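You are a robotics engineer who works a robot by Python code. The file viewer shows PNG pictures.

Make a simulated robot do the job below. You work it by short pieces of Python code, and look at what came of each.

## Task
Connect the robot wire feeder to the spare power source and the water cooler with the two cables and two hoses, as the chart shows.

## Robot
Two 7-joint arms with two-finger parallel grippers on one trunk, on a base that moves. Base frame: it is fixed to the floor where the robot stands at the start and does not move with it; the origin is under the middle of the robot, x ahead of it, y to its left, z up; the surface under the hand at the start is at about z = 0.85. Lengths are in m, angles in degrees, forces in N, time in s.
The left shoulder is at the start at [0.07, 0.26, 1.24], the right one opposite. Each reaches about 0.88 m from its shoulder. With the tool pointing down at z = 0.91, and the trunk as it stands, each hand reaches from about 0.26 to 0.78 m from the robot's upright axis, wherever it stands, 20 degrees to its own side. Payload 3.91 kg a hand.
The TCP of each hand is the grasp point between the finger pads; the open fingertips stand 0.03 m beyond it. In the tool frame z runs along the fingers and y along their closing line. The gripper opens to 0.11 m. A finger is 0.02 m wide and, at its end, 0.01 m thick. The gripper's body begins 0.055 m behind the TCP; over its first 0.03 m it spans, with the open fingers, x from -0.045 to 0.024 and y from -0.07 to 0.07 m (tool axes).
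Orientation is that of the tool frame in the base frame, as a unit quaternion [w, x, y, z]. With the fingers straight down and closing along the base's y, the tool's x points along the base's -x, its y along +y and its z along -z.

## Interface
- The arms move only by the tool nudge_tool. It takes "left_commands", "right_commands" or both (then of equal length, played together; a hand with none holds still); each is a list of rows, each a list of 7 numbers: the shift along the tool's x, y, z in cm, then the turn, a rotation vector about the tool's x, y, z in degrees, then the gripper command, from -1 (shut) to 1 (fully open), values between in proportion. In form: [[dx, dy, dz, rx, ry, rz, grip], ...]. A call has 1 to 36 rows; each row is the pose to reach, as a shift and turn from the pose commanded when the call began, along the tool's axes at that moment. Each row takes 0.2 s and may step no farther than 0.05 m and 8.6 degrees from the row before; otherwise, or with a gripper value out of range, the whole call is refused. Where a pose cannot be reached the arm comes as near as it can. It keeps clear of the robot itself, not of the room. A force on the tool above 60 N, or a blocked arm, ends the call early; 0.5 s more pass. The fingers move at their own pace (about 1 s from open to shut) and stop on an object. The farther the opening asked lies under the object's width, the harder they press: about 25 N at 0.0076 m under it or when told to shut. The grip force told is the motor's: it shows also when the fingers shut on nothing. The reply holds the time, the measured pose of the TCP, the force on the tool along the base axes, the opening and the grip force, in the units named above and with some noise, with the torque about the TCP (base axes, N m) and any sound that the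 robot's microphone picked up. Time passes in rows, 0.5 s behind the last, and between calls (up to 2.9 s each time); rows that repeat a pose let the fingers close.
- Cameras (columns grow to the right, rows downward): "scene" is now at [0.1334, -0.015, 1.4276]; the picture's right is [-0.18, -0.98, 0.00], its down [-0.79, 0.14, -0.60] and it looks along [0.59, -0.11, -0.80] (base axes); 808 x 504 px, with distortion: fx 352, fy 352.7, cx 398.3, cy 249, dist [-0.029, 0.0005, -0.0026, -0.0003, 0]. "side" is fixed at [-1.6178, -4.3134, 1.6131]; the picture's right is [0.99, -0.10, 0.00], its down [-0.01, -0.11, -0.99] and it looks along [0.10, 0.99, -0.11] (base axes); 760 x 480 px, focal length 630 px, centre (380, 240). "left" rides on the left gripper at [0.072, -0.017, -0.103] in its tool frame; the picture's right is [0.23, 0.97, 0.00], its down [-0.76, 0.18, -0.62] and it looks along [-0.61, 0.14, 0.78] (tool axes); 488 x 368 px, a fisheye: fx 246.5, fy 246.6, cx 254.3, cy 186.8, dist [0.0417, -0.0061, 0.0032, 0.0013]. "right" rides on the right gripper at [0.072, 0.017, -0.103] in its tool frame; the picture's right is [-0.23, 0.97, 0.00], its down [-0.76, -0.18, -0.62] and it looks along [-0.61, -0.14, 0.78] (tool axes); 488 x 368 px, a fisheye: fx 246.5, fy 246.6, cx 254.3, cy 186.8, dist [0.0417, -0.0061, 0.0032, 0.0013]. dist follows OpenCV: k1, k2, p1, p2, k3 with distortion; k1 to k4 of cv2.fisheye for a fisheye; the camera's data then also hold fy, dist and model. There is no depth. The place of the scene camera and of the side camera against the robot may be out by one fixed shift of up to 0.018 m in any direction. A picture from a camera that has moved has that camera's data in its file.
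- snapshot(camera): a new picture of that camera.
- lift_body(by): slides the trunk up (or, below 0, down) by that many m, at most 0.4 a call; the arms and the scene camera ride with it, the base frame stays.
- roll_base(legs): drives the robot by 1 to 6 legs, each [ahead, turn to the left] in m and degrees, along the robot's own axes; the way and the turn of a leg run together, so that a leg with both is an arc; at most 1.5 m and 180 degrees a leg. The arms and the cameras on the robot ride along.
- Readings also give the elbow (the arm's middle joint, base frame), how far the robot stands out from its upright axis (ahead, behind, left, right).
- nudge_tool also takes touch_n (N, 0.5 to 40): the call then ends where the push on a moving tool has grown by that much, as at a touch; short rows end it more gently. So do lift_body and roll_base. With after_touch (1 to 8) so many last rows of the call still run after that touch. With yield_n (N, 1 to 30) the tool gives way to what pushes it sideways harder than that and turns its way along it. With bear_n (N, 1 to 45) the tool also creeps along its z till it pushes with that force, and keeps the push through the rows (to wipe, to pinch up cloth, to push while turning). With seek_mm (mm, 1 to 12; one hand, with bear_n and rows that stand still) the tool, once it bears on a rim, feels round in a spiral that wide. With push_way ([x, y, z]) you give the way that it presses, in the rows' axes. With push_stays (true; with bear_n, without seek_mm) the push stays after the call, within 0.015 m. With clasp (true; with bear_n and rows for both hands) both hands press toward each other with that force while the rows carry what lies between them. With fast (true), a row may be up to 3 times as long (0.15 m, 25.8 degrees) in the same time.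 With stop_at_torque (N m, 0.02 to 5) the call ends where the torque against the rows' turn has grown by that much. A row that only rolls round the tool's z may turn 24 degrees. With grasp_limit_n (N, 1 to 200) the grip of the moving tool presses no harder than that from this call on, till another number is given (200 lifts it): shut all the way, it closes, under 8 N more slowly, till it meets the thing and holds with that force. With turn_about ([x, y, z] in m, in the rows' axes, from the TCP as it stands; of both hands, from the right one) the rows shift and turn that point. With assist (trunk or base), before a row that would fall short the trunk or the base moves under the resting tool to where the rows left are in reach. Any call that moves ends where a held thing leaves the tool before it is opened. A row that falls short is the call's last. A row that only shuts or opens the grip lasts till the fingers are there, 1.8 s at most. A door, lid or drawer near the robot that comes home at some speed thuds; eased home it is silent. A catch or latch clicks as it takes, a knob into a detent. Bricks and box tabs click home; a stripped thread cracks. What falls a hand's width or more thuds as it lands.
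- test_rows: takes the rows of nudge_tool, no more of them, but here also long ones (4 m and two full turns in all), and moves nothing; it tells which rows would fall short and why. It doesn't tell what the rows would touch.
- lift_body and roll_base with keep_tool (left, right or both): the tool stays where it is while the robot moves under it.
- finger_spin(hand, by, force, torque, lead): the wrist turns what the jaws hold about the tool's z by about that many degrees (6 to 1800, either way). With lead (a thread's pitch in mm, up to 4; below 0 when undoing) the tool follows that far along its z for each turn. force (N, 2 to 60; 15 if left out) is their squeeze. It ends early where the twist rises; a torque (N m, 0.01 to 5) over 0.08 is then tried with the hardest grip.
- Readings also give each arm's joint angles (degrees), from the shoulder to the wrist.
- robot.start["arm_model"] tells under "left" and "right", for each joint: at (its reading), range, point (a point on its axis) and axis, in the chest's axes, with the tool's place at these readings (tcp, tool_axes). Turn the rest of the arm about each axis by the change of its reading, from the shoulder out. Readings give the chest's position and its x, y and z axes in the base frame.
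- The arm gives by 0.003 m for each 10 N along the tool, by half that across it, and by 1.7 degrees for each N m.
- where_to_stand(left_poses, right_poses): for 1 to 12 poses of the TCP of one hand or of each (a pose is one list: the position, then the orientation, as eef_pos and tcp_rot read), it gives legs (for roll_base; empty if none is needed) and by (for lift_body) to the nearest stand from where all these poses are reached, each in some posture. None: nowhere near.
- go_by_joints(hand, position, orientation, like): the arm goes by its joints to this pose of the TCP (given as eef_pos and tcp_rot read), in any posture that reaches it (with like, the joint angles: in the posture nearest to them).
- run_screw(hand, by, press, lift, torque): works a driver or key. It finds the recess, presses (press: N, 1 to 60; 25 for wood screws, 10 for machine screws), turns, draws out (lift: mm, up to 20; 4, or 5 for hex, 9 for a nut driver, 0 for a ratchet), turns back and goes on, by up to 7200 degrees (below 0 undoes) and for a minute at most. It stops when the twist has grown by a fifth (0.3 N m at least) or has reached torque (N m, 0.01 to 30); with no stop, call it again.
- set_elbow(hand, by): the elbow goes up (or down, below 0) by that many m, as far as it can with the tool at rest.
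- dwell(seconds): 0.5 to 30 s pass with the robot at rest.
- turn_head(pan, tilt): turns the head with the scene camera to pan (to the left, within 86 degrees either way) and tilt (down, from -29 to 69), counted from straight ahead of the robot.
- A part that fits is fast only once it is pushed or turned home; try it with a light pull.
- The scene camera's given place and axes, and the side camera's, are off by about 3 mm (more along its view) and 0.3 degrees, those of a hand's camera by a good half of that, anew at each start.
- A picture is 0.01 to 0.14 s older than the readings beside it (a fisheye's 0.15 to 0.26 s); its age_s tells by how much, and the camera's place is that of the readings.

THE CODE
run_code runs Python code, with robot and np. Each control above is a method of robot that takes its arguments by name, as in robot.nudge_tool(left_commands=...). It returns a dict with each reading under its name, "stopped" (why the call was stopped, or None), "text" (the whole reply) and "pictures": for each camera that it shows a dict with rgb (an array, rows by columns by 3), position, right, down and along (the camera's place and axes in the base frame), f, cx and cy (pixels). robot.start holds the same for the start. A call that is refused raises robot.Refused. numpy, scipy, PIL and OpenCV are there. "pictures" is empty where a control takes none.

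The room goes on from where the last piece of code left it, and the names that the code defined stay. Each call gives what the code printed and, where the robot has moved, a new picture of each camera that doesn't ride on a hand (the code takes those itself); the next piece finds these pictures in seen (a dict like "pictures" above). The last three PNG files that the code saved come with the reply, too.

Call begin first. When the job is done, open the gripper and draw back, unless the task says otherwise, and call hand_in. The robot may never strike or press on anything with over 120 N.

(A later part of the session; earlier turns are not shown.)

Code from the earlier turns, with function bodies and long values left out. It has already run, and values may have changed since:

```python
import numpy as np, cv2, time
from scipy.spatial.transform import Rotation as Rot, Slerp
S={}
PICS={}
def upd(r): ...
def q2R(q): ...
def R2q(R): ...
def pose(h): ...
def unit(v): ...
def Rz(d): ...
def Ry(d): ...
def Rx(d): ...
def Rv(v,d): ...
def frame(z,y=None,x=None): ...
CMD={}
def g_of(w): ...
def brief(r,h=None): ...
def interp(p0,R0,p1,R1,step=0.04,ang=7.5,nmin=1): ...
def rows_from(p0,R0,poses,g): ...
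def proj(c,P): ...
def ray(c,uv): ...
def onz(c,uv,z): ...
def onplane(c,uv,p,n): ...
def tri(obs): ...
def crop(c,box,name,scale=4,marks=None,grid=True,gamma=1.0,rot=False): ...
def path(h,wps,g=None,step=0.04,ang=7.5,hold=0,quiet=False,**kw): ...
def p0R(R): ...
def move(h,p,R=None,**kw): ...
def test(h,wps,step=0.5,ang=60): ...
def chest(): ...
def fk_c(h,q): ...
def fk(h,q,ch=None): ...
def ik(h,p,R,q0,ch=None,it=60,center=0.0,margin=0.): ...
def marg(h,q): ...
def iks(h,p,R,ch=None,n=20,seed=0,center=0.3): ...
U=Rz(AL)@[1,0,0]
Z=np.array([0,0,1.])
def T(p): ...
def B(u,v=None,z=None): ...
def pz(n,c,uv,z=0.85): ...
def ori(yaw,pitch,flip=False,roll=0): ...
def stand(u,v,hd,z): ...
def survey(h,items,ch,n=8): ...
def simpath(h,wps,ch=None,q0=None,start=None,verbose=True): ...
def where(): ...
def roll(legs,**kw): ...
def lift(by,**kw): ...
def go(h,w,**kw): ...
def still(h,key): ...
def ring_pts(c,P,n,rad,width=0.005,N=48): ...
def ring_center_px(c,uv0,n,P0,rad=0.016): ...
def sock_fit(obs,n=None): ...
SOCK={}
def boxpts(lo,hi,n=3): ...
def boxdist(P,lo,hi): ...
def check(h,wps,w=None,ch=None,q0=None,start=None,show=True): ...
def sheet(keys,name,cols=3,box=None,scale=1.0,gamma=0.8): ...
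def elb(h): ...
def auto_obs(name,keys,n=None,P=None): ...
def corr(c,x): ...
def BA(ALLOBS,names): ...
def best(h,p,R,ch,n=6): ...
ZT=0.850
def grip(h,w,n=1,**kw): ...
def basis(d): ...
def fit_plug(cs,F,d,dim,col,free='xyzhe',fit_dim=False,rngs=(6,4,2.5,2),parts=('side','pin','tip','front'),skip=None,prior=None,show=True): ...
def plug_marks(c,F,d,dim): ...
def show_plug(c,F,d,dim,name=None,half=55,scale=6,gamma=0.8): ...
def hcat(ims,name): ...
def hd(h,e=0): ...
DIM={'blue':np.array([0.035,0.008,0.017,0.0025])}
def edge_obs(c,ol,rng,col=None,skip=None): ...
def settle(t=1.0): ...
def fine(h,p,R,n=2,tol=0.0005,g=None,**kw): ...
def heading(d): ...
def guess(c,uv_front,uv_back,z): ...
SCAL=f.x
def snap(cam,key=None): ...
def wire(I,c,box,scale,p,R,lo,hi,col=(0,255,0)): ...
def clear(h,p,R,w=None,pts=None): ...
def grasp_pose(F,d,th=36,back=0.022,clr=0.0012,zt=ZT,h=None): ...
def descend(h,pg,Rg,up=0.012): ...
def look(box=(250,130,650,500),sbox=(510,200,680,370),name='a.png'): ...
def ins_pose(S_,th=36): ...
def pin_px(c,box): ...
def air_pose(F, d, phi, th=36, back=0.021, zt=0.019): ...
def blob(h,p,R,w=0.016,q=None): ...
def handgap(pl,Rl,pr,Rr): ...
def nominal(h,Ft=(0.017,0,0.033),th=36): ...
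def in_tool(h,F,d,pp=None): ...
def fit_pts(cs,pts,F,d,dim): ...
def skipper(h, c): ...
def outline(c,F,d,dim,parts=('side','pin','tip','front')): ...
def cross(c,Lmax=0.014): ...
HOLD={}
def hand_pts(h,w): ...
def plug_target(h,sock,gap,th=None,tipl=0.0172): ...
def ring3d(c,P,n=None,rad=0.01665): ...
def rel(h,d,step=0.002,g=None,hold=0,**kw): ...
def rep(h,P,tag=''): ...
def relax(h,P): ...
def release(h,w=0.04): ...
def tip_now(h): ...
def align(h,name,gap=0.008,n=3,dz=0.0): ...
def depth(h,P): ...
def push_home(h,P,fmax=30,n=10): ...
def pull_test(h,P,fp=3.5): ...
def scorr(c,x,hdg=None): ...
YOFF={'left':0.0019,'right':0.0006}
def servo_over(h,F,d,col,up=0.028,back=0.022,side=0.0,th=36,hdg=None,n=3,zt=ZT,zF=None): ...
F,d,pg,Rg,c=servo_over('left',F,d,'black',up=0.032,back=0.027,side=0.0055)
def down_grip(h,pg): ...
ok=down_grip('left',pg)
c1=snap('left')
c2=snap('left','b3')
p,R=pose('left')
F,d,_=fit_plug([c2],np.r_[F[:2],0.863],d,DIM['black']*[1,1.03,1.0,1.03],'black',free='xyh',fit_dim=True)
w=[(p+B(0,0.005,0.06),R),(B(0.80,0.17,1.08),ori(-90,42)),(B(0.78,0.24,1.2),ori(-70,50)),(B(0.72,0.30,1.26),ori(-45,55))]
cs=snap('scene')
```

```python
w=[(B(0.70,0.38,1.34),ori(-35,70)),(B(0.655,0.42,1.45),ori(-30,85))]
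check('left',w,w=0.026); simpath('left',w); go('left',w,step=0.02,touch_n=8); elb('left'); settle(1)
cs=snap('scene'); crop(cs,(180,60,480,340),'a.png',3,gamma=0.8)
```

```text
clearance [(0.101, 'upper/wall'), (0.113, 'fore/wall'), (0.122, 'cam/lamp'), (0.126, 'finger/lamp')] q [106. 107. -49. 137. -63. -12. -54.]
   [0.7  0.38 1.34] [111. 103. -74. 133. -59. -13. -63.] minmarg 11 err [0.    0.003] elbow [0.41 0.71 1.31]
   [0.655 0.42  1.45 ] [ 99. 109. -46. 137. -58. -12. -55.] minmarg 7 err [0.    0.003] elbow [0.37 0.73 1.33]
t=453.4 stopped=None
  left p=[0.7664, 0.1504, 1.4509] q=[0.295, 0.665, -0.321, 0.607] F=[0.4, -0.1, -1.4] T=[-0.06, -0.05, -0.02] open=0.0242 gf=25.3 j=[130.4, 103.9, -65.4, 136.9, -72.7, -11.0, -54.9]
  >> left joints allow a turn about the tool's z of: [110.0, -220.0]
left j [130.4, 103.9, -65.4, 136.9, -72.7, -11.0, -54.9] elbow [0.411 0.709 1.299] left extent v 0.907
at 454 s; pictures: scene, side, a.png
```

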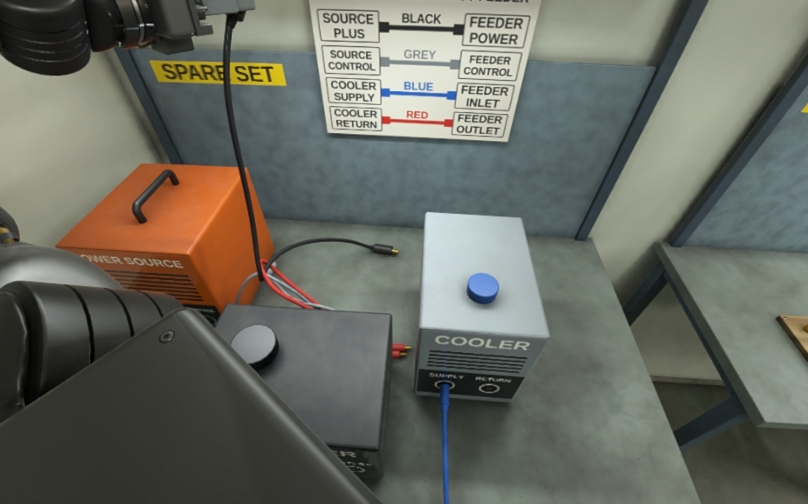

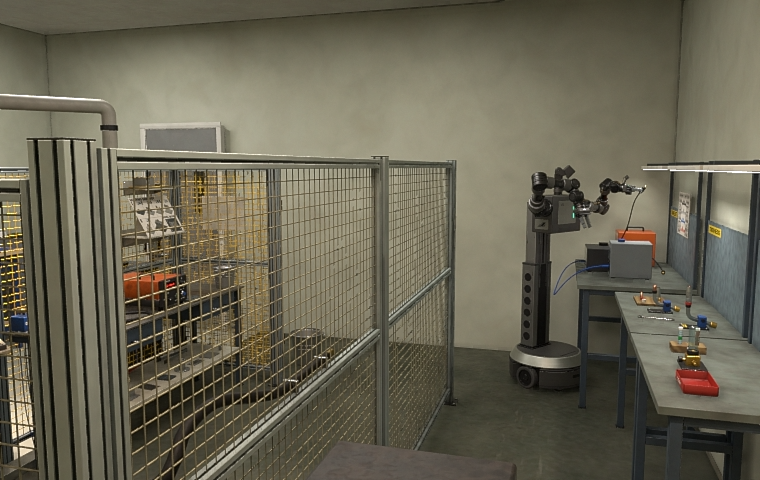

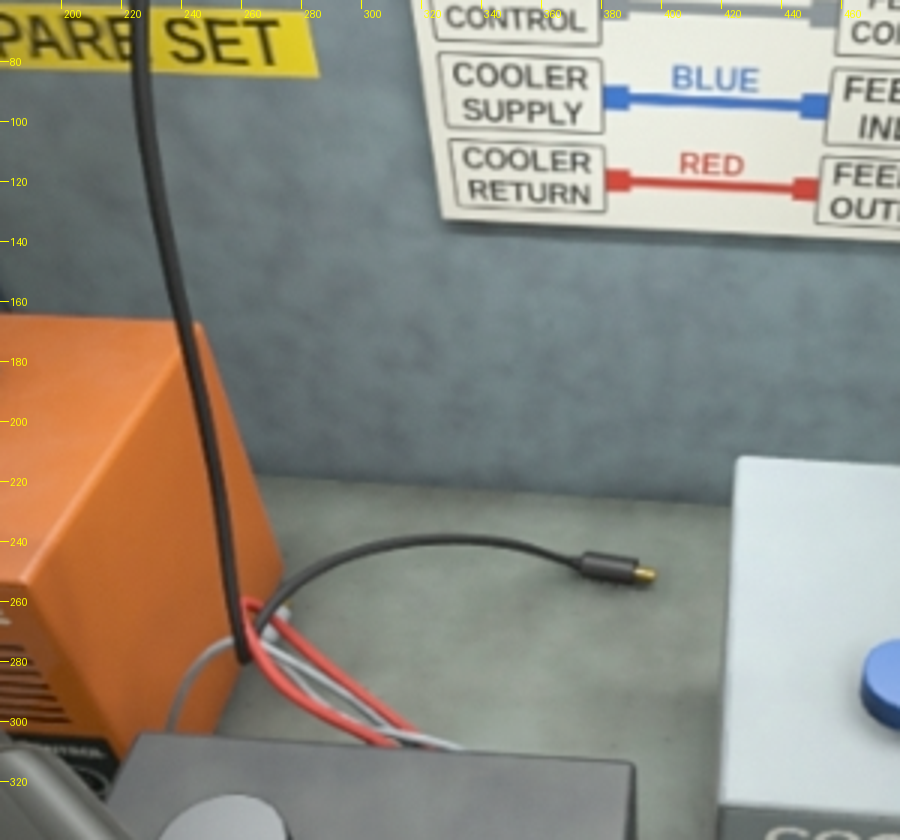

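```python
w=[(B(0.63,0.42,1.6),ori(-30,95))]
check('left',w,w=0.026); simpath('left',w); go('left',w,step=0.02,touch_n=8); elb('left'); settle(1)
cs,sd=look(box=(170,100,470,380),sbox=(590,150,690,290))
```

```text
clearance [(0.048, 'finger/lamp'), (0.099, 'body/lamp'), (0.11, 'upper/wall'), (0.122, 'fore/wall')] q [ 63. 107.   5. 126. -62.  -8. -49.]
   [0.63 0.42 1.6 ] [ 63. 106.   6. 126. -64.  -8. -49.] minmarg 6 err [0.    0.013] elbow [0.39 0.71 1.41]
t=461.2 stopped=None
  left p=[0.7433, 0.1603, 1.5989] q=[0.322, 0.611, -0.294, 0.66] F=[0.2, 0.7, -1.8] T=[-0.07, -0.02, -0.02] open=0.0242 gf=25.0 j=[61.5, 102.2, 11.2, 125.7, -69.1, -8.5, -50.3]
  >> left joints allow a turn about the tool's z of: [120.0, -220.0]
left j [61.5, 102.2, 11.2, 125.7, -69.1, -8.5, -50.3] elbow [0.405 0.705 1.401] left extent v 0.906
at 462 s; pictures: scene, side, a.png
```

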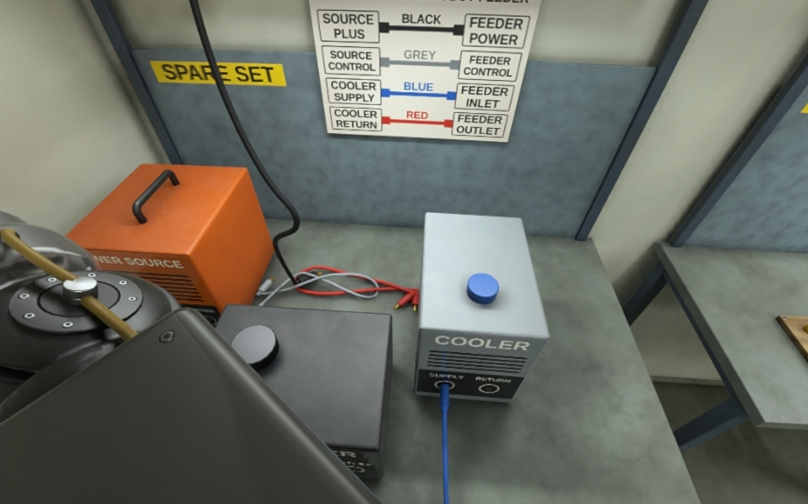

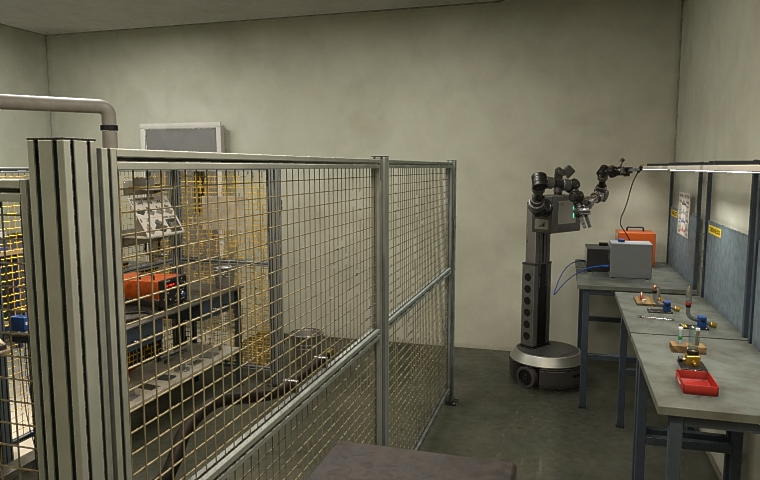

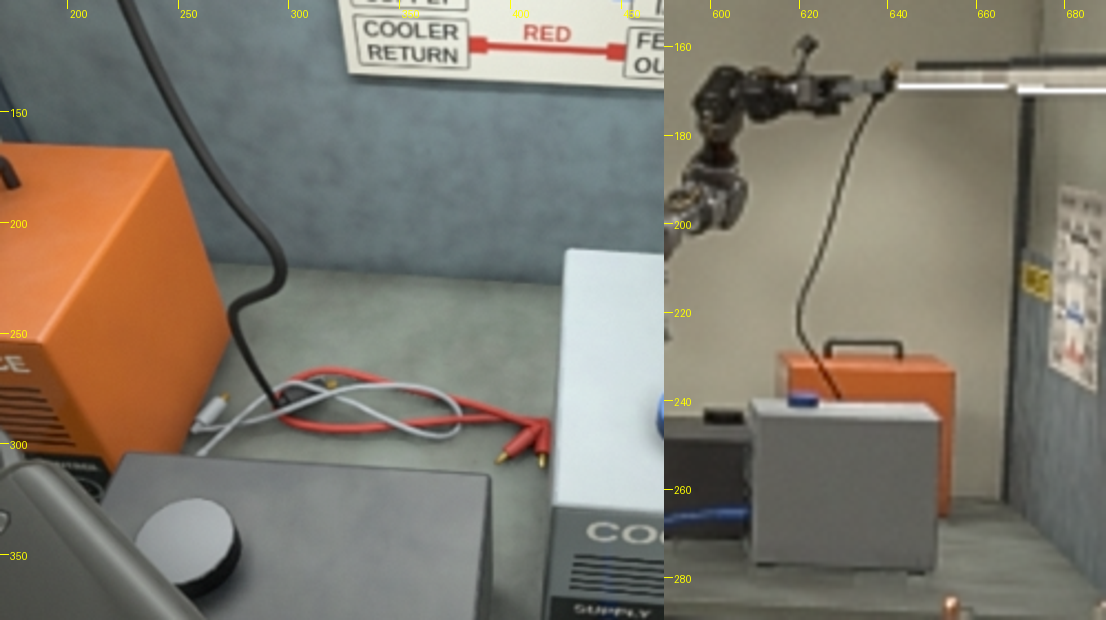

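```python
w=[(B(0.60,0.42,1.63),ori(-30,97)),(B(0.60,0.41,1.78),ori(-30,100))]
check('left',w,w=0.026); simpath('left',w); go('left',w,step=0.02,touch_n=8); elb('left'); settle(1.5)
cs,sd=look(box=(170,100,470,380),sbox=(570,120,690,290))
```

```text
clearance [(0.067, 'finger/lamp'), (0.107, 'upper/wall'), (0.119, 'fore/wall'), (0.12, 'body/lamp')] q [ 36. 129.  27. 101. -49.   4. -47.]
   [0.6  0.42 1.63] [ 60. 114.   8. 127. -58.  -5. -45.] minmarg 17 err [0.    0.001] elbow [0.34 0.72 1.44]
   [0.6  0.41 1.78] [ 35. 128.  27. 101. -50.   4. -48.] minmarg 19 err [0.    0.002] elbow [0.31 0.67 1.55]
t=470.7 stopped=None
  left p=[0.7114, 0.1605, 1.7789] q=[0.334, 0.579, -0.281, 0.689] F=[-0.3, -0.1, -1.8] T=[-0.03, 0.06, 0.02] open=0.0242 gf=25.1 j=[35.2, 128.3, 26.9, 100.8, -49.3, 4.0, -47.8]
  >> left joints allow a turn about the tool's z of: [130.0, -220.0]
left j [35.2, 128.3, 26.9, 100.8, -49.3, 4.0, -47.8] elbow [0.312 0.674 1.547] left extent v 0.830
at 472 s; pictures: scene, side, a.png
```

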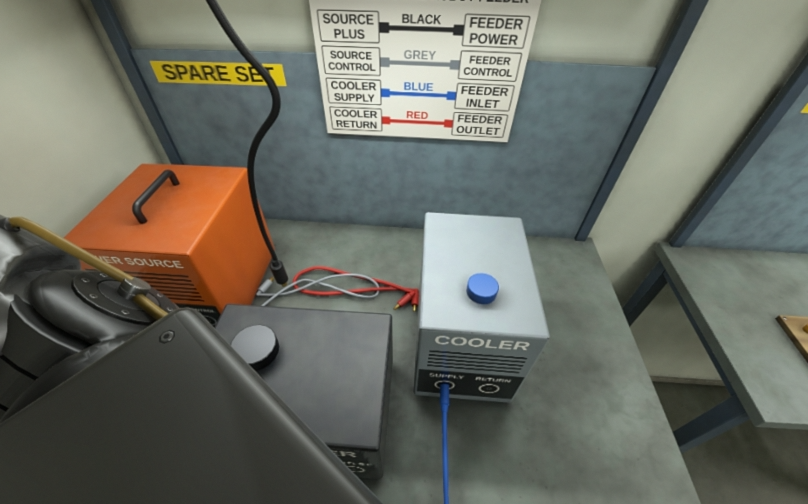

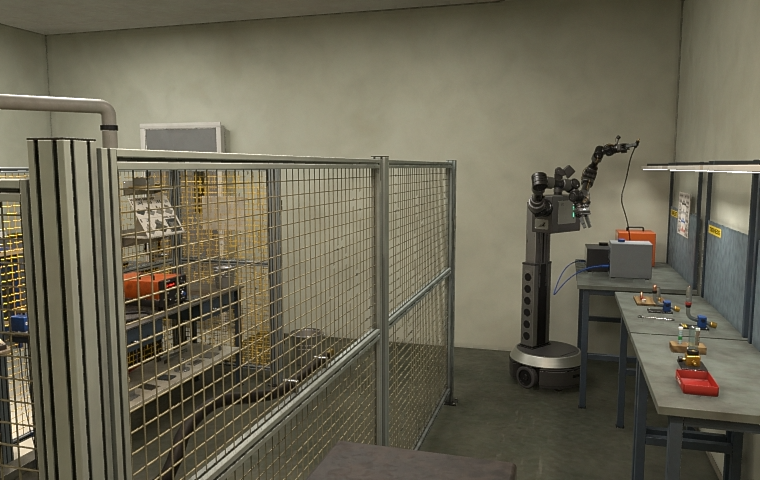

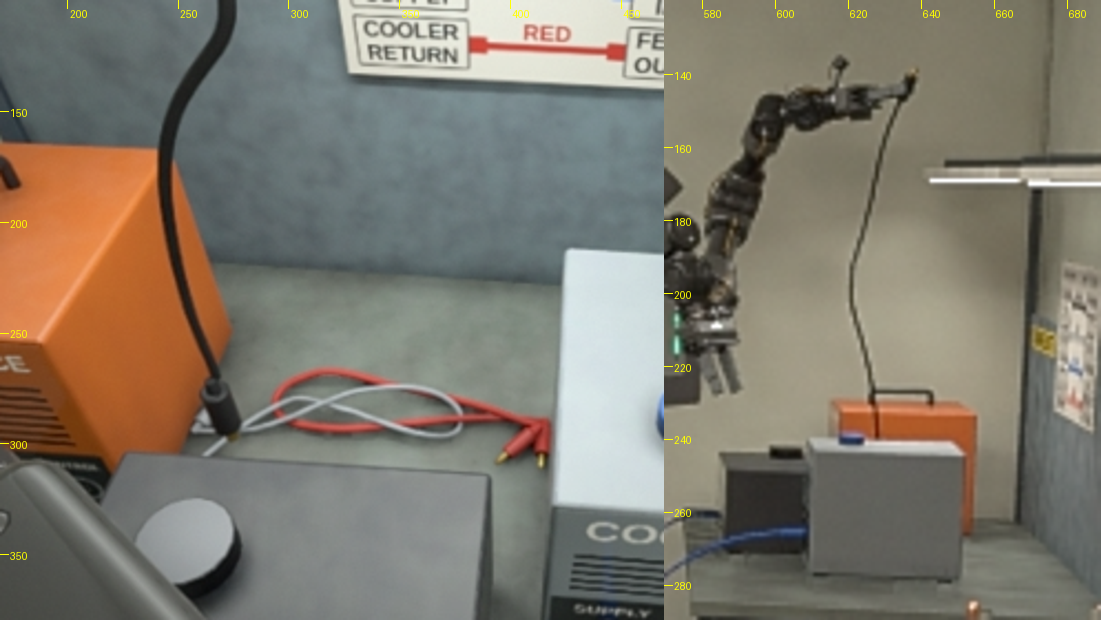

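```python
SOCK['plus']=B(0.534,0.675,0.917); SOCK['sctl']=B(0.534,0.60,0.917)
cs7=scorr(PICS['s7'],SCAL,-1.6); cs4=scorr(PICS['s4'],SCAL,21.5); 
for nm,a,b in(('minus',(218.5,280.5),(259,226)),('plus',(246,281.5),(280,236.5)),('sctl',(273.5,282.5),None)):
    print(nm,T(onplane(cs7,a,B(0.534,0,0),U)), T(tri([(cs7,a),(cs4,b)])[0]) if b else '')
SOCK['plus']=onplane(cs7,(246,281.5),B(0.534,0,0),U); SOCK['sctl']=onplane(cs7,(273.5,282.5),B(0.534,0,0),U)
for u in(-0.36,-0.28,-0.2,-0.12):
  for hdg in(0,15,28):
    z=1.3; ch=stand(u,0.2,hdg,z); out=''
    for h,nm in(('right','power'),('right','fctl'),('left','plus')):
        p,R=ins_pose(SOCK[nm]); q=best(h,p,R,ch,n=4)
        out+=' | %s '%nm+('-' if q is None else '%s m%d el%s'%(q.round(0).astype(int).tolist(),marg(h,q),T(fk(h,q,ch)[2][3]).round(2).tolist()))
    print(u,hdg,out)
```

```text
minus [0.534  0.7514 0.9149] [0.5464 0.7603 0.9029]
plus [0.534  0.6703 0.9161] [0.5436 0.6762 0.9069]
sctl [0.534  0.5903 0.9173] 
-0.36 0  | power - | fctl [49, -22, -62, 55, -6, -80, -110] m0 el[-0.03, 0.11, 1.09] | plus -
-0.36 15  | power [65, -18, -69, 43, -59, -69, -45] m5 el[0.05, 0.19, 1.16] | fctl [45, -5, -52, 75, -26, -92, -91] m17 el[0.03, 0.1, 1.05] | plus -
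-0.36 28  | power [83, -6, -108, 63, -76, -34, 9] m7 el[0.12, 0.24, 1.24] | fctl [88, 2, -118, 83, -75, -32, 22] m8 el[0.15, 0.19, 1.28] | plus -
-0.28 0  | power - | fctl [46, -21, -63, 68, -44, -91, -73] m2 el[0.05, 0.1, 1.07] | plus [59, 33, -36, 40, -48, -31, -122] m36 el[0.08, 0.65, 1.15]
-0.28 15  | power [46, -16, -56, 68, -45, -96, -67] m6 el[0.08, 0.16, 1.07] | fctl [38, -7, -52, 87, -36, -103, -80] m12 el[0.07, 0.1, 1.02] | plus -
-0.28 28  | power [89, -14, -120, 77, -79, -26, 33] m5 el[0.17, 0.27, 1.28] | fctl [93, -8, -127, 95, -77, -27, 45] m6 el[0.2, 0.24, 1.3] | plus -
-0.2 0  | power - | fctl [36, -19, -67, 83, -34, -103, -79] m3 el[0.08, 0.09, 1.03] | plus [39, 37, -11, 69, -60, -47, -117] m24 el[0.09, 0.68, 1.08]
-0.2 15  | power [39, -15, -66, 82, -22, -106, -80] m7 el[0.13, 0.15, 1.03] | fctl [34, -6, -64, 98, -19, -111, -85] m3 el[0.13, 0.09, 1.0] | plus [60, 21, -40, 46, -49, -35, -121] m34 el[0.08, 0.67, 1.14]
-0.2 28  | power [92, -23, -125, 85, -81, -20, 50] m0 el[0.2, 0.31, 1.29] | fctl [96, -19, -130, 103, -80, -22, 64] m4 el[0.23, 0.3, 1.32] | plus -
-0.12 0  | power - | fctl [32, -18, -79, 93, -21, -111, -82] m3 el[0.14, 0.09, 1.01] | plus [39, 58, -41, 92, -54, -33, -86] m30 el[0.1, 0.77, 1.15]
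-0.12 15  | power [36, -17, -76, 88, -14, -114, -79] m1 el[0.18, 0.16, 1.02] | fctl - | plus [44, 26, -21, 73, -62, -49, -115] m22 el[0.09, 0.69, 1.07]
-0.12 28  | power - | fctl - | plus [59, 13, -45, 53, -52, -38, -119] m32 el[0.08, 0.67, 1.12]
at 472 s; pictures: none, as the robot has not moved
```

```python
for u,v,hdg,z in[(-0.34,0.31,0,1.35),(-0.34,0.31,12,1.35),(-0.30,0.31,12,1.42),(-0.36,0.31,20,1.42),(-0.34,0.35,10,1.42)]:
    ch=stand(u,v,hdg,z); print(u,v,hdg,z)
    for h,nm,p,R in(('right','power',*ins_pose(SOCK['power'])),('right','air',B(0.14,0.27,1.1),ori(65,54,True)),('left','high',B(0.16,0.33,1.88),ori(-15,100)),('left','side',B(0.2,0.58,1.3),ori(0,50)),('left','meet',B(0.16,0.42,1.12),ori(-50,42)),('right','meet',B(0.16,0.275,1.12),ori(50,42))):
        q=best(h,p,R,ch,n=5)
        print('    ',h,nm,'-' if q is None else '%s m%d el%s'%(q.round(0).astype(int).tolist(),marg(h,q),T(fk(h,q,ch)[2][3]).round(2).tolist()))
```

```text
-0.34 0.31 0 1.35
     right power [41, -16, -66, 64, 8, -79, -121] m7 el[-0.03, 0.18, 1.09]
     right air [69, 39, -83, 124, -37, -25, 88] m19 el[0.03, -0.16, 1.24]
     left high [125, -14, 0, 65, -59, -88, -112] m8 el[0.01, 0.48, 1.59]
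     left side [132, 42, -114, 134, -72, -24, 0] m9 el[-0.04, 0.8, 1.54]
     left meet [80, 41, -82, 127, -58, -27, -65] m16 el[0.03, 0.79, 1.3]
     right meet [88, 28, -93, 123, -54, -32, -55] m20 el[0.08, -0.1, 1.34]
-0.34 0.31 12 1.35
     right power [70, -7, -95, 66, -73, -53, -10] m11 el[0.11, 0.22, 1.22]
     right air [67, 55, -84, 135, -32, -31, 90] m9 el[0.06, -0.17, 1.26]
     left high [134, -11, -24, 51, -61, -58, -88] m11 el[-0.07, 0.55, 1.63]
     left side [123, 30, -106, 122, -67, -24, -11] m17 el[-0.07, 0.8, 1.53]
     left meet -
     right meet [91, 41, -97, 135, -57, -37, -44] m8 el[0.13, -0.09, 1.35]
-0.3 0.31 12 1.42
     right power [34, -3, -73, 73, 25, -81, -123] m20 el[0.03, 0.16, 1.11]
     right air [50, 54, -84, 134, -18, -37, 71] m10 el[0.07, -0.17, 1.26]
     left high -
     left side [119, 28, -112, 132, -67, -36, 0] m11 el[-0.02, 0.79, 1.58]
     left meet -
     right meet [75, 40, -95, 137, -54, -51, -52] m7 el[0.16, -0.09, 1.34]
-0.36 0.31 20 1.42
     right power [34, 3, -61, 73, 22, -78, -125] m26 el[0.0, 0.17, 1.11]
     right air [51, 64, -83, 130, -14, -30, 71] m13 el[0.05, -0.16, 1.3]
     left high [128, -12, -36, 63, -57, -51, -77] m11 el[-0.09, 0.58, 1.66]
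     left side [106, 21, -98, 110, -63, -33, -25] m21 el[-0.09, 0.8, 1.52]
     left meet -
     right meet [70, 54, -87, 133, -49, -45, -63] m10 el[0.11, -0.1, 1.34]
-0.34 0.35 10 1.42
     right power [34, 0, -66, 73, 17, -77, -123] m22 el[-0.01, 0.17, 1.11]
     right air [54, 58, -83, 127, -21, -25, 71] m16 el[0.01, -0.16, 1.29]
     left high [121, -19, -15, 69, -66, -78, -90] m4 el[-0.01, 0.54, 1.63]
     left side [117, 23, -112, 125, -67, -35, 0] m16 el[-0.02, 0.79, 1.58]
     left meet -
     right meet [61, 47, -73, 130, -58, -41, -70] m13 el[0.06, -0.1, 1.29]
at 472 s; pictures: none, as the robot has not moved
```

```python
lift(0.09)
w=[(B(0.58,0.36,1.92),ori(-30,100)),(B(0.52,0.20,1.92),ori(-40,100))]
check('left',w,w=0.026); simpath('left',w); go('left',w,step=0.012,ang=3); elb('left'); settle(1)
cs,sd=look(box=(170,100,570,420),sbox=(550,100,690,290))
```

```text
t=477.1 stopped=None
  left p=[0.7106, 0.1609, 1.869] q=[0.332, 0.58, -0.278, 0.69] F=[-1.4, -0.4, -2.3] T=[-0.03, 0.01, -0.02] open=0.0242 gf=24.7 j=[35.0, 128.1, 27.6, 100.6, -49.8, 4.0, -48.0]
  right p=[0.1117, -0.4146, 1.3451] q=[0.109, 0.842, -0.493, 0.191] F=[0.9, -0.1, 0.5] T=[0.01, -0.01, 0.05] open=0.0408 gf=0.0 j=[136.9, 46.6, -118.5, 127.7, -72.6, 3.8, -8.4]
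chest z 1.4207
clearance [(0.165, 'upper/wall'), (0.177, 'fore/wall'), (0.232, 'body/lamp'), (0.256, 'finger/lamp')] q [ 10. 143.  58.  98. -55.  -2. -29.]
   [0.58 0.36 1.92] [ 25. 136.  39.  93. -53.   5. -44.] minmarg 11 err [0.    0.003] elbow [0.31 0.63 1.69]
   [0.52 0.2  1.92] [  9. 143.  61.  98. -56.  -3. -30.] minmarg 4 err [0.    0.004] elbow [0.34 0.56 1.74]
t=482.4 stopped=None
  left p=[0.5571, -0.0035, 1.9216] q=[0.394, 0.552, -0.329, 0.657] F=[0.1, 0.5, -2.7] T=[-0.05, 0.01, 0.01] open=0.0242 gf=24.7 j=[10.6, 143.5, 57.5, 97.6, -53.8, -1.2, -29.3]
  >> left joints allow a turn about the tool's z of: [140.0, -210.0]
left j [10.6, 143.5, 57.5, 97.6, -53.8, -1.2, -29.3] elbow [0.327 0.561 1.736] left extent v 0.746
at 484 s; pictures: scene, side, a.png
```

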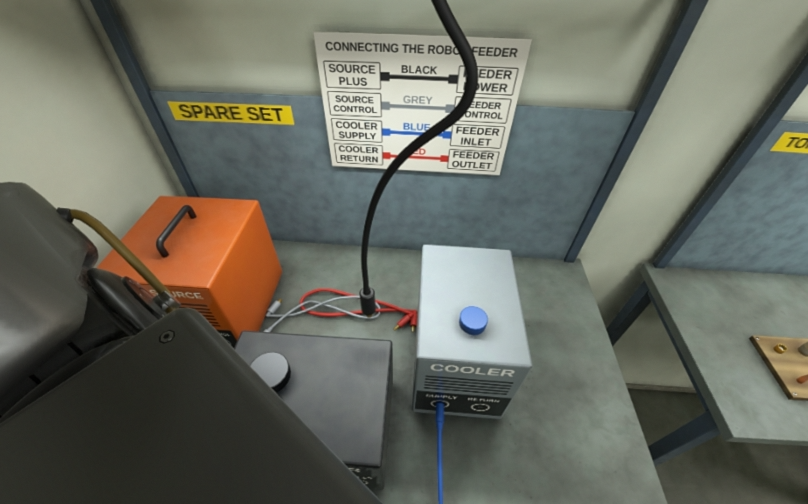

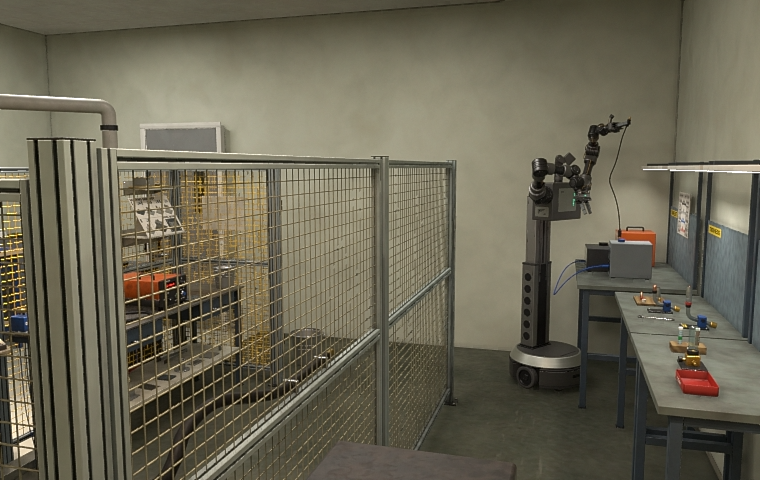

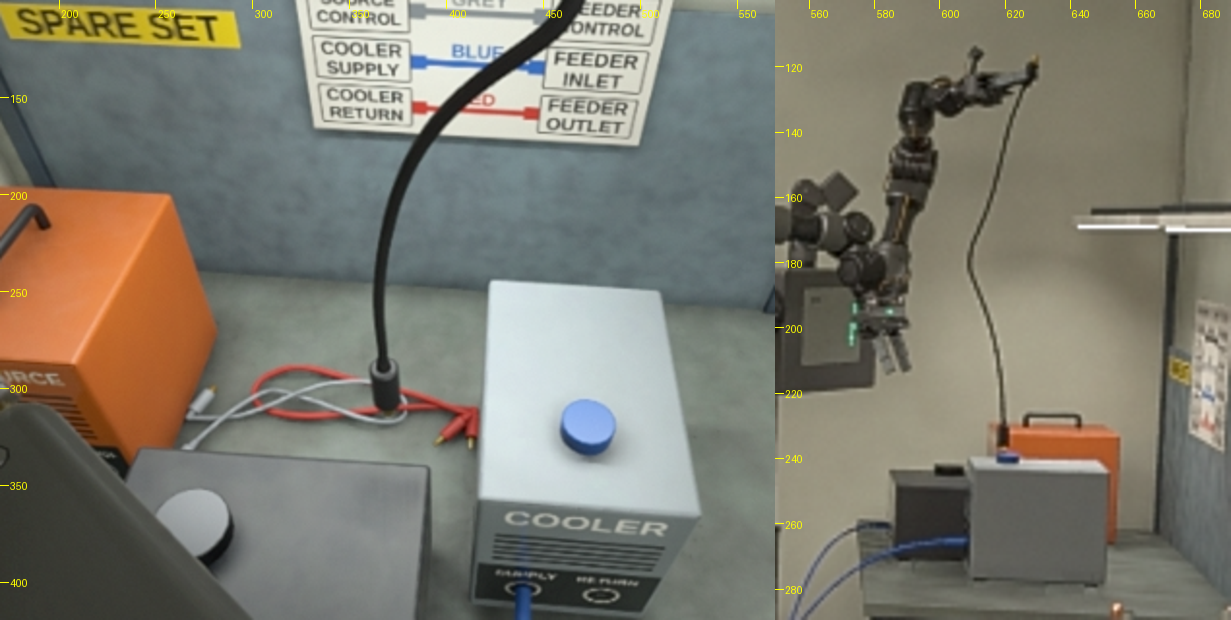

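```python
print('tip',T(tri([(cs,(369,313)),(sd,(620,238))])[0]))
roll([[0,34],[-0.33,0],[0,-28]],touch_n=15)
upd(robot.turn_head(pan=20,tilt=50)); settle(3)
cs,sd=look(box=(150,50,650,504),sbox=(490,100,690,340))
print(T(pose('left')[0]),T(pose('right')[0]))
```

```text
tip [0.5263 0.2499 1.1011]
t=501.1 stopped=None
  left p=[0.2676, 0.1747, 1.9205] q=[0.358, 0.569, -0.299, 0.678] F=[-0.2, -0.6, -2.5] T=[-0.03, -0.08, -0.01] open=0.0242 gf=24.6 j=[10.7, 143.4, 57.4, 97.7, -53.8, -1.2, -29.2]
  right p=[-0.131, -0.2846, 1.3452] q=[0.098, 0.867, -0.446, 0.197] F=[-0.2, -0.7, 0.4] T=[-0.04, -0.01, -0.01] open=0.0408 gf=0.0 j=[136.8, 46.6, -118.4, 127.6, -72.6, 3.8, -8.6]
stand [ -0.2966   0.2043 -29.6   ] chest z 1.4211
[0.1846 0.2619 1.9219] [-0.0177 -0.3116  1.345 ]
at 505 s; pictures: scene, side, a.png
```

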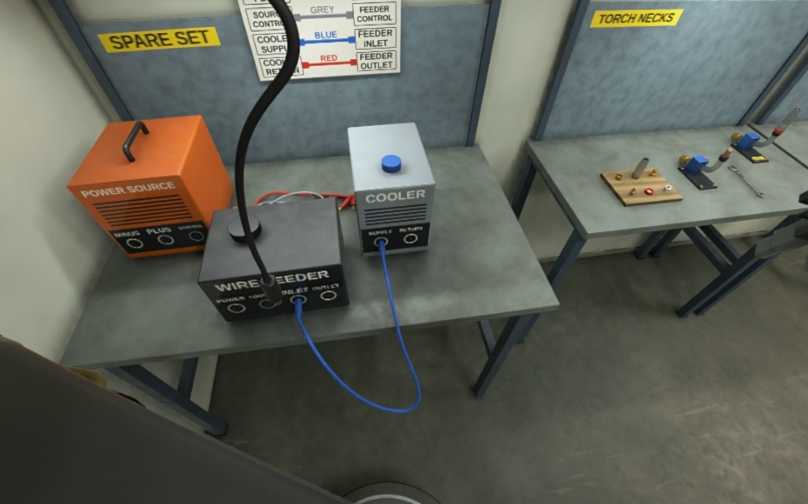

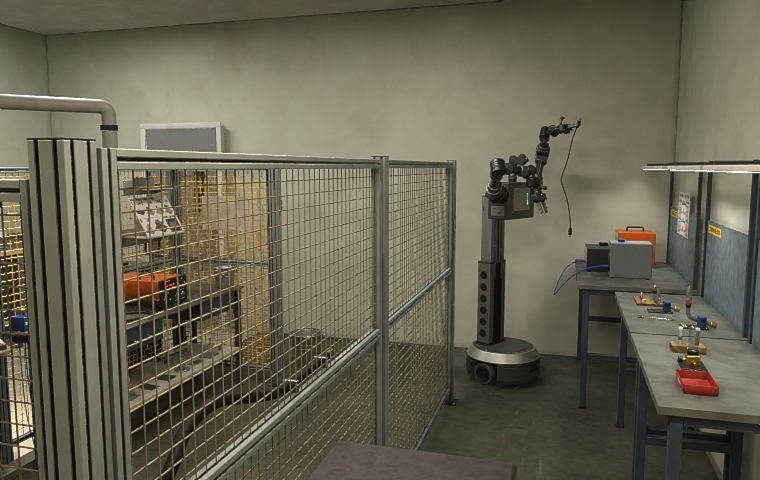

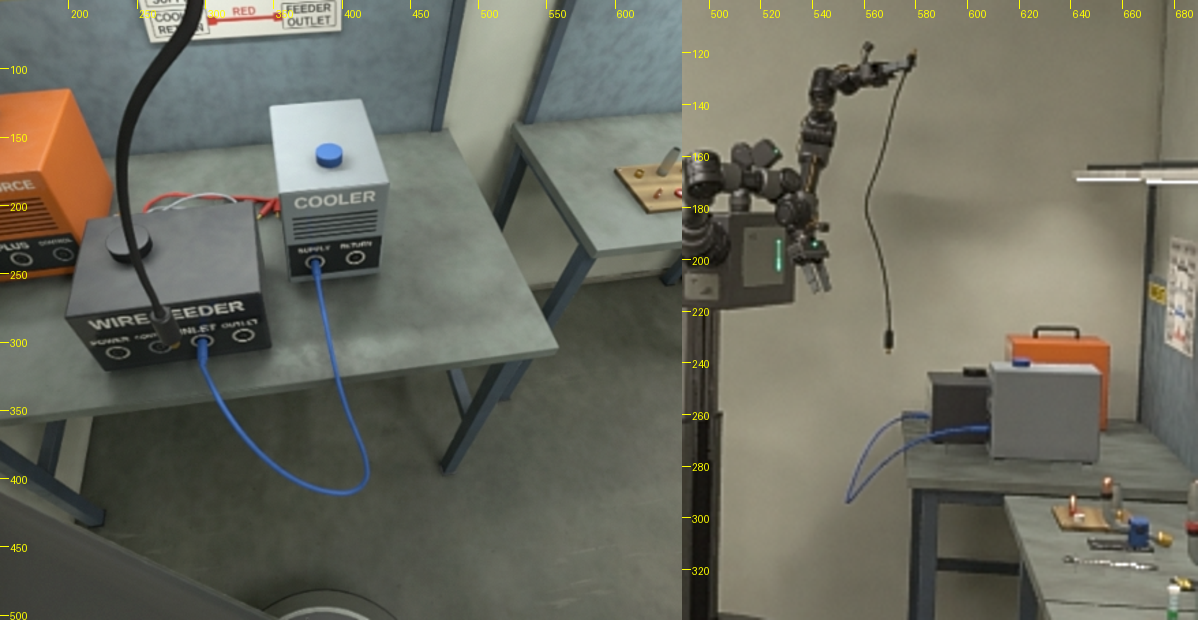

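```python
wl=[(B(0.16,0.05,1.90),ori(-50,100))]
simpath('left',wl); test('left',wl)
for phi in(25,40,55):
    q=best('right',B(0.15,0.07,1.14),ori(phi,54,True),chest()); print(phi,q if q is None else (q.round(0),marg('right',q)))
```

```text
[0.16 0.05 1.9 ] [-16. 147.  83.  96. -52. -13. -30.] minmarg 0 err [0.064 2.642] elbow [0.07 0.51 1.74]
left hand would fall short: row 1 (row 1: joint 2 at its end (1 is at the shoulder); short by 0.108 m and 8.0 degrees; another posture of the arm reaches the last pose; with assist the robot looks for a place from which the rows are in reach)
25 (array([ 50.,  11., -67., 116., -53., -56.,  91.]), 27.790400578900588)
40 (array([ 52.,  15., -66., 112., -52., -38.,  79.]), 31.502348039846993)
55 (array([ 67.,  18., -83., 107., -39., -16.,  75.]), 36.8477181189844)
at 505 s; pictures: scene, side
```

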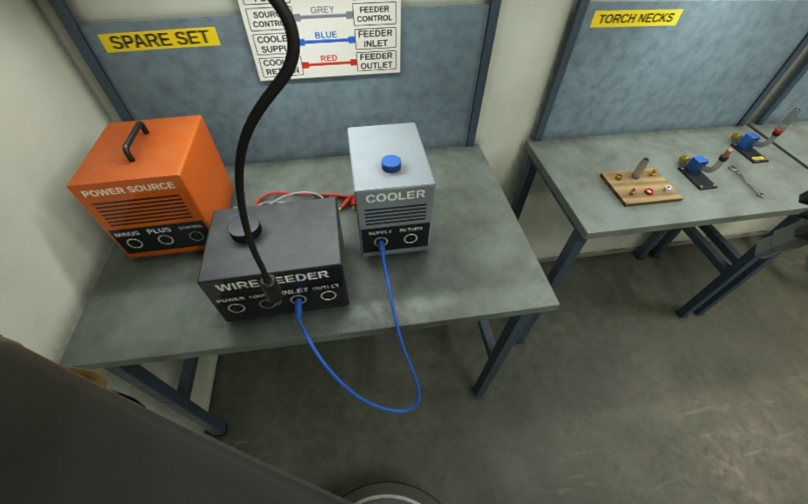

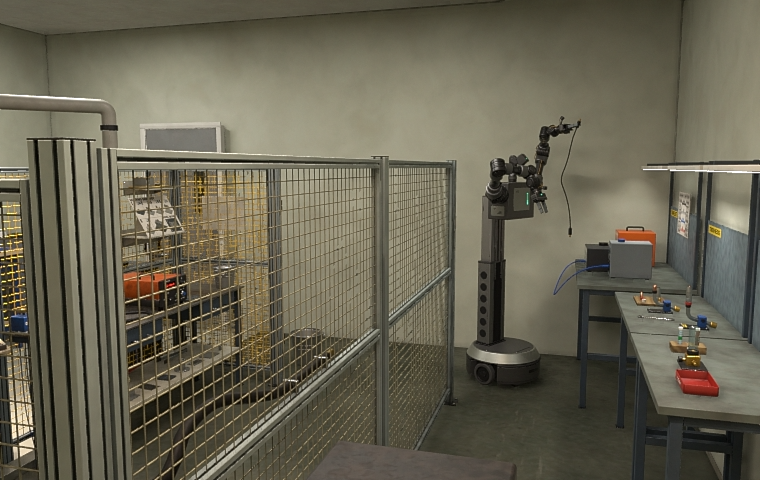

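```python
for wl in ([(B(0.10,0.10,1.84),ori(-80,100))],[(B(0.06,0.08,1.84),ori(-95,100))],[(B(0.12,0.13,1.84),ori(-70,100))]):
    simpath('left',wl); test('left',wl)
for v in(0.12,0.16):
  for phi in(35,50,65):
    q=best('right',B(0.10,v,1.08),ori(phi,54,True),chest()); print(v,phi,q if q is None else (q.round(0),round(marg('right',q))))
```

```text
[0.1  0.1  1.84] [-14. 136.  76. 112. -21.  -3. -30.] minmarg 6 err [0.    0.003] elbow [0.08 0.57 1.7 ]
every row is in reach
   [0.06 0.08 1.84] [-19. 137.  77. 110.  -7.   4. -31.] minmarg 6 err [0.    0.003] elbow [0.1  0.56 1.7 ]
every row is in reach
   [0.12 0.13 1.84] [ -9. 135.  74. 114. -30.  -6. -27.] minmarg 7 err [0.    0.003] elbow [0.06 0.59 1.7 ]
every row is in reach
0.12 35 (array([ 27.,   8., -56., 116., -47., -56.,  58.]), 28)
0.12 50 (array([ 40.,  13., -65., 112., -49., -36.,  62.]), 32)
0.12 65 (array([ 58.,  16., -85., 106., -38., -15.,  63.]), 38)
0.16 35 (array([ 48.,   9., -86., 115., -26., -56.,  72.]), 29)
0.16 50 (array([ 52.,  10., -85., 111., -34., -37.,  70.]), 33)
0.16 65 (array([ 57.,  10., -86., 105., -38., -19.,  64.]), 33)
at 505 s; pictures: scene, side
```

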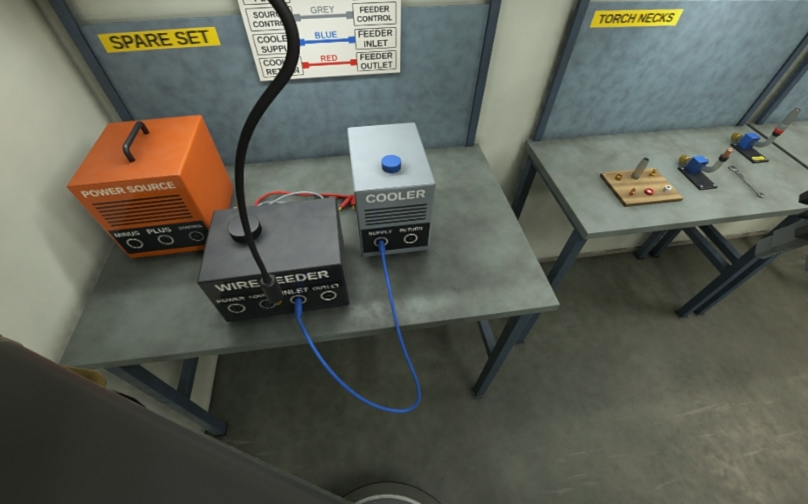

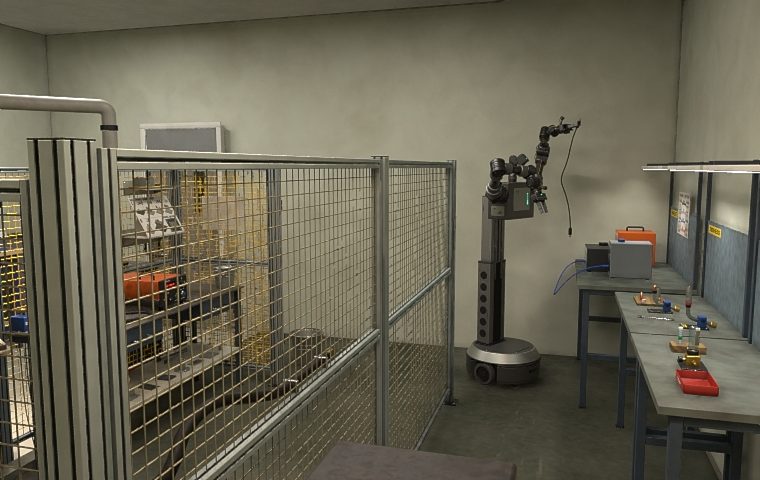

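```python
go('left',[(B(0.11,0.10,1.86),ori(-78,100))],step=0.008,ang=2,quiet=True); elb('left')
w=[(B(0.02,-0.2,1.2),ori(-10,40)@Rz(70)),(B(0.03,0.05,1.08),ori(42,54,True))]
check('right',w,w=0.07); simpath('right',w); go('right',w,g=g_of(0.07)); elb('right'); settle(6)
c=snap('right','k1'); cs,sd=look(box=(150,50,650,504),sbox=(490,100,690,340)); crop(c,None,'b.png',1.5)
```

```text
left j [-10.4, 137.9, 70.0, 107.6, -18.4, -0.4, -28.7] elbow [0.063 0.57  1.714] left extent v 0.772
clearance [(0.248, 'finger/table'), (0.267, 'finger/feeder'), (0.307, 'body/table'), (0.338, 'body/feeder')] q [ 50.  31. -88. 128. -25. -42.  68.]
   [ 0.02 -0.2   1.2 ] [ 105.   39. -113.  142.  -65.  -42.   58.] minmarg 2 err [0.    0.006] elbow [-0.2  -0.39  1.49]
   [0.03 0.05 1.08] [ 47.  31. -83. 128. -29. -42.  68.] minmarg 3 err [0.    0.005] elbow [-0.22 -0.32  1.19]
t=516.1 stopped=None
  right p=[0.0471, 0.0373, 1.0787] q=[0.447, -0.16, 0.876, 0.079] F=[0.9, 0.2, -0.9] T=[0.0, 0.0, -0.01] open=0.0704 gf=0.0 j=[63.3, 28.8, -107.1, 128.5, -9.4, -42.1, 69.6]
  >> right joints allow a turn about the tool's z of: [100.0, -240.0]
right j [63.3, 28.8, -107.1, 128.5, -9.4, -42.1, 69.6] elbow [-0.17  -0.343  1.258] left extent v 0.772
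at 522 s; pictures: scene, side, a.png, b.png
```

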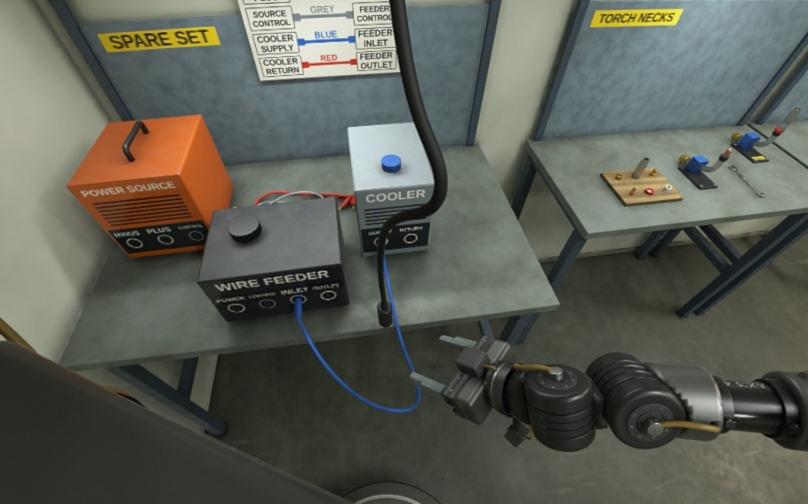

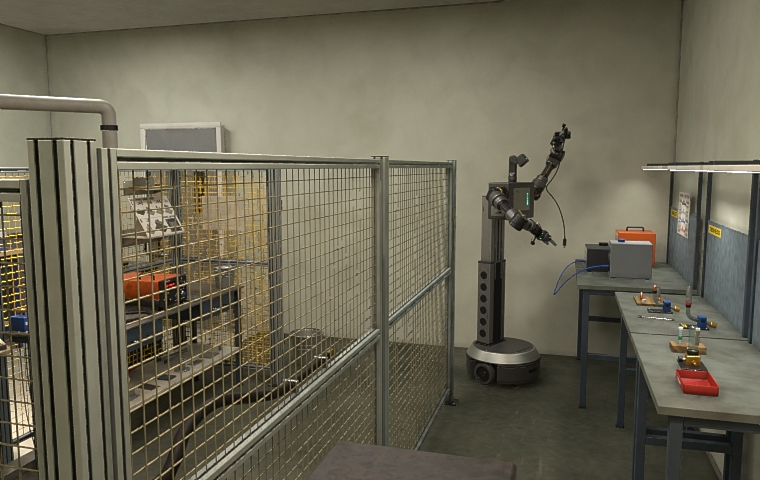

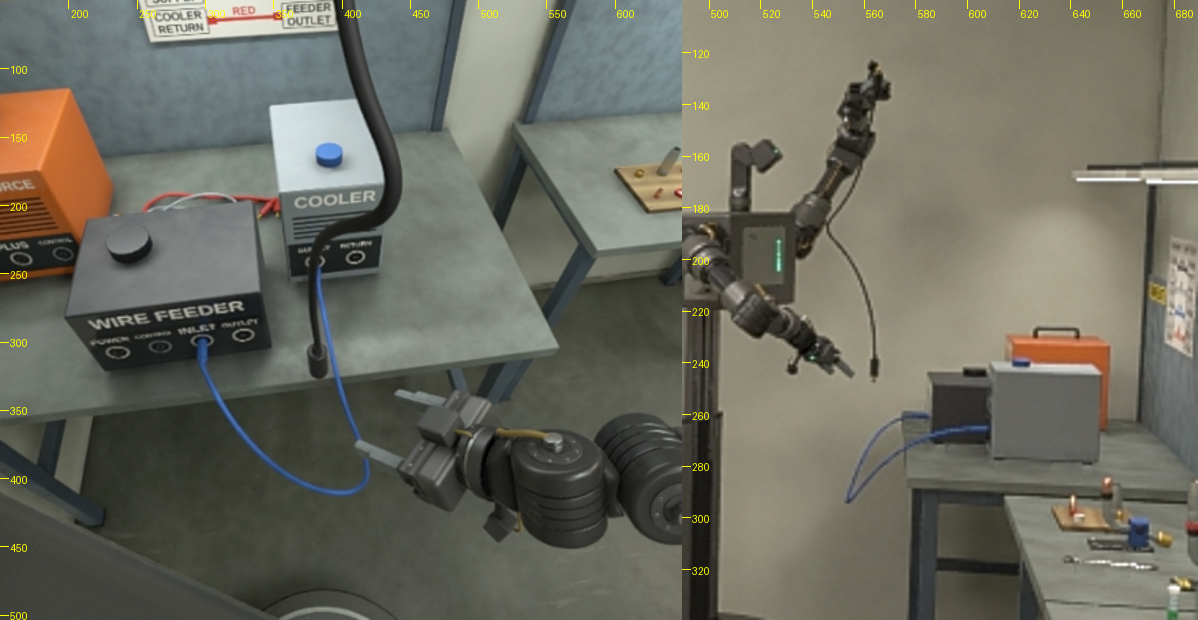

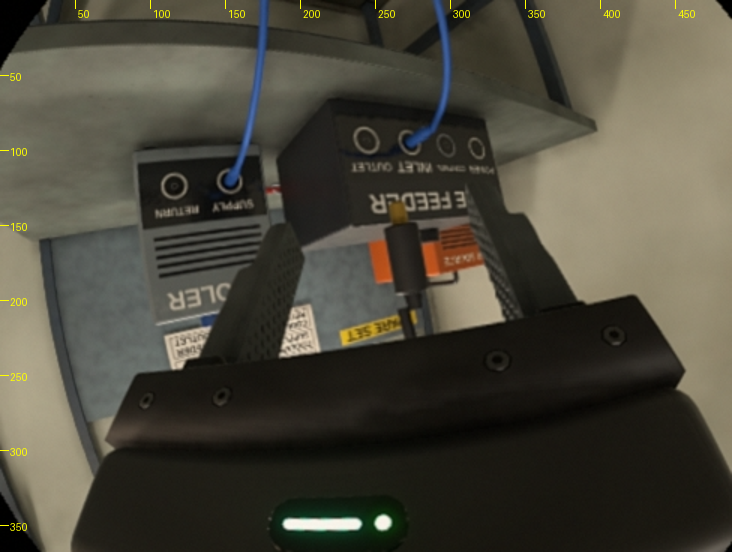

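```python
DIM['black']=np.array([0.05,0.013,0.019,0.0054])
settle(8); ims=[]
for i in range(3):
    settle(0.5); c=snap('right'); ims.append(crop(c,(235,125,305,225),None,4,gamma=0.6))
cs=snap('scene'); ims.append(crop(cs,(365,290,405,335),None,9,gamma=0.6))
hcat(ims,'a.png')
```

```text
at 533 s; pictures: scene, side, a.png
```

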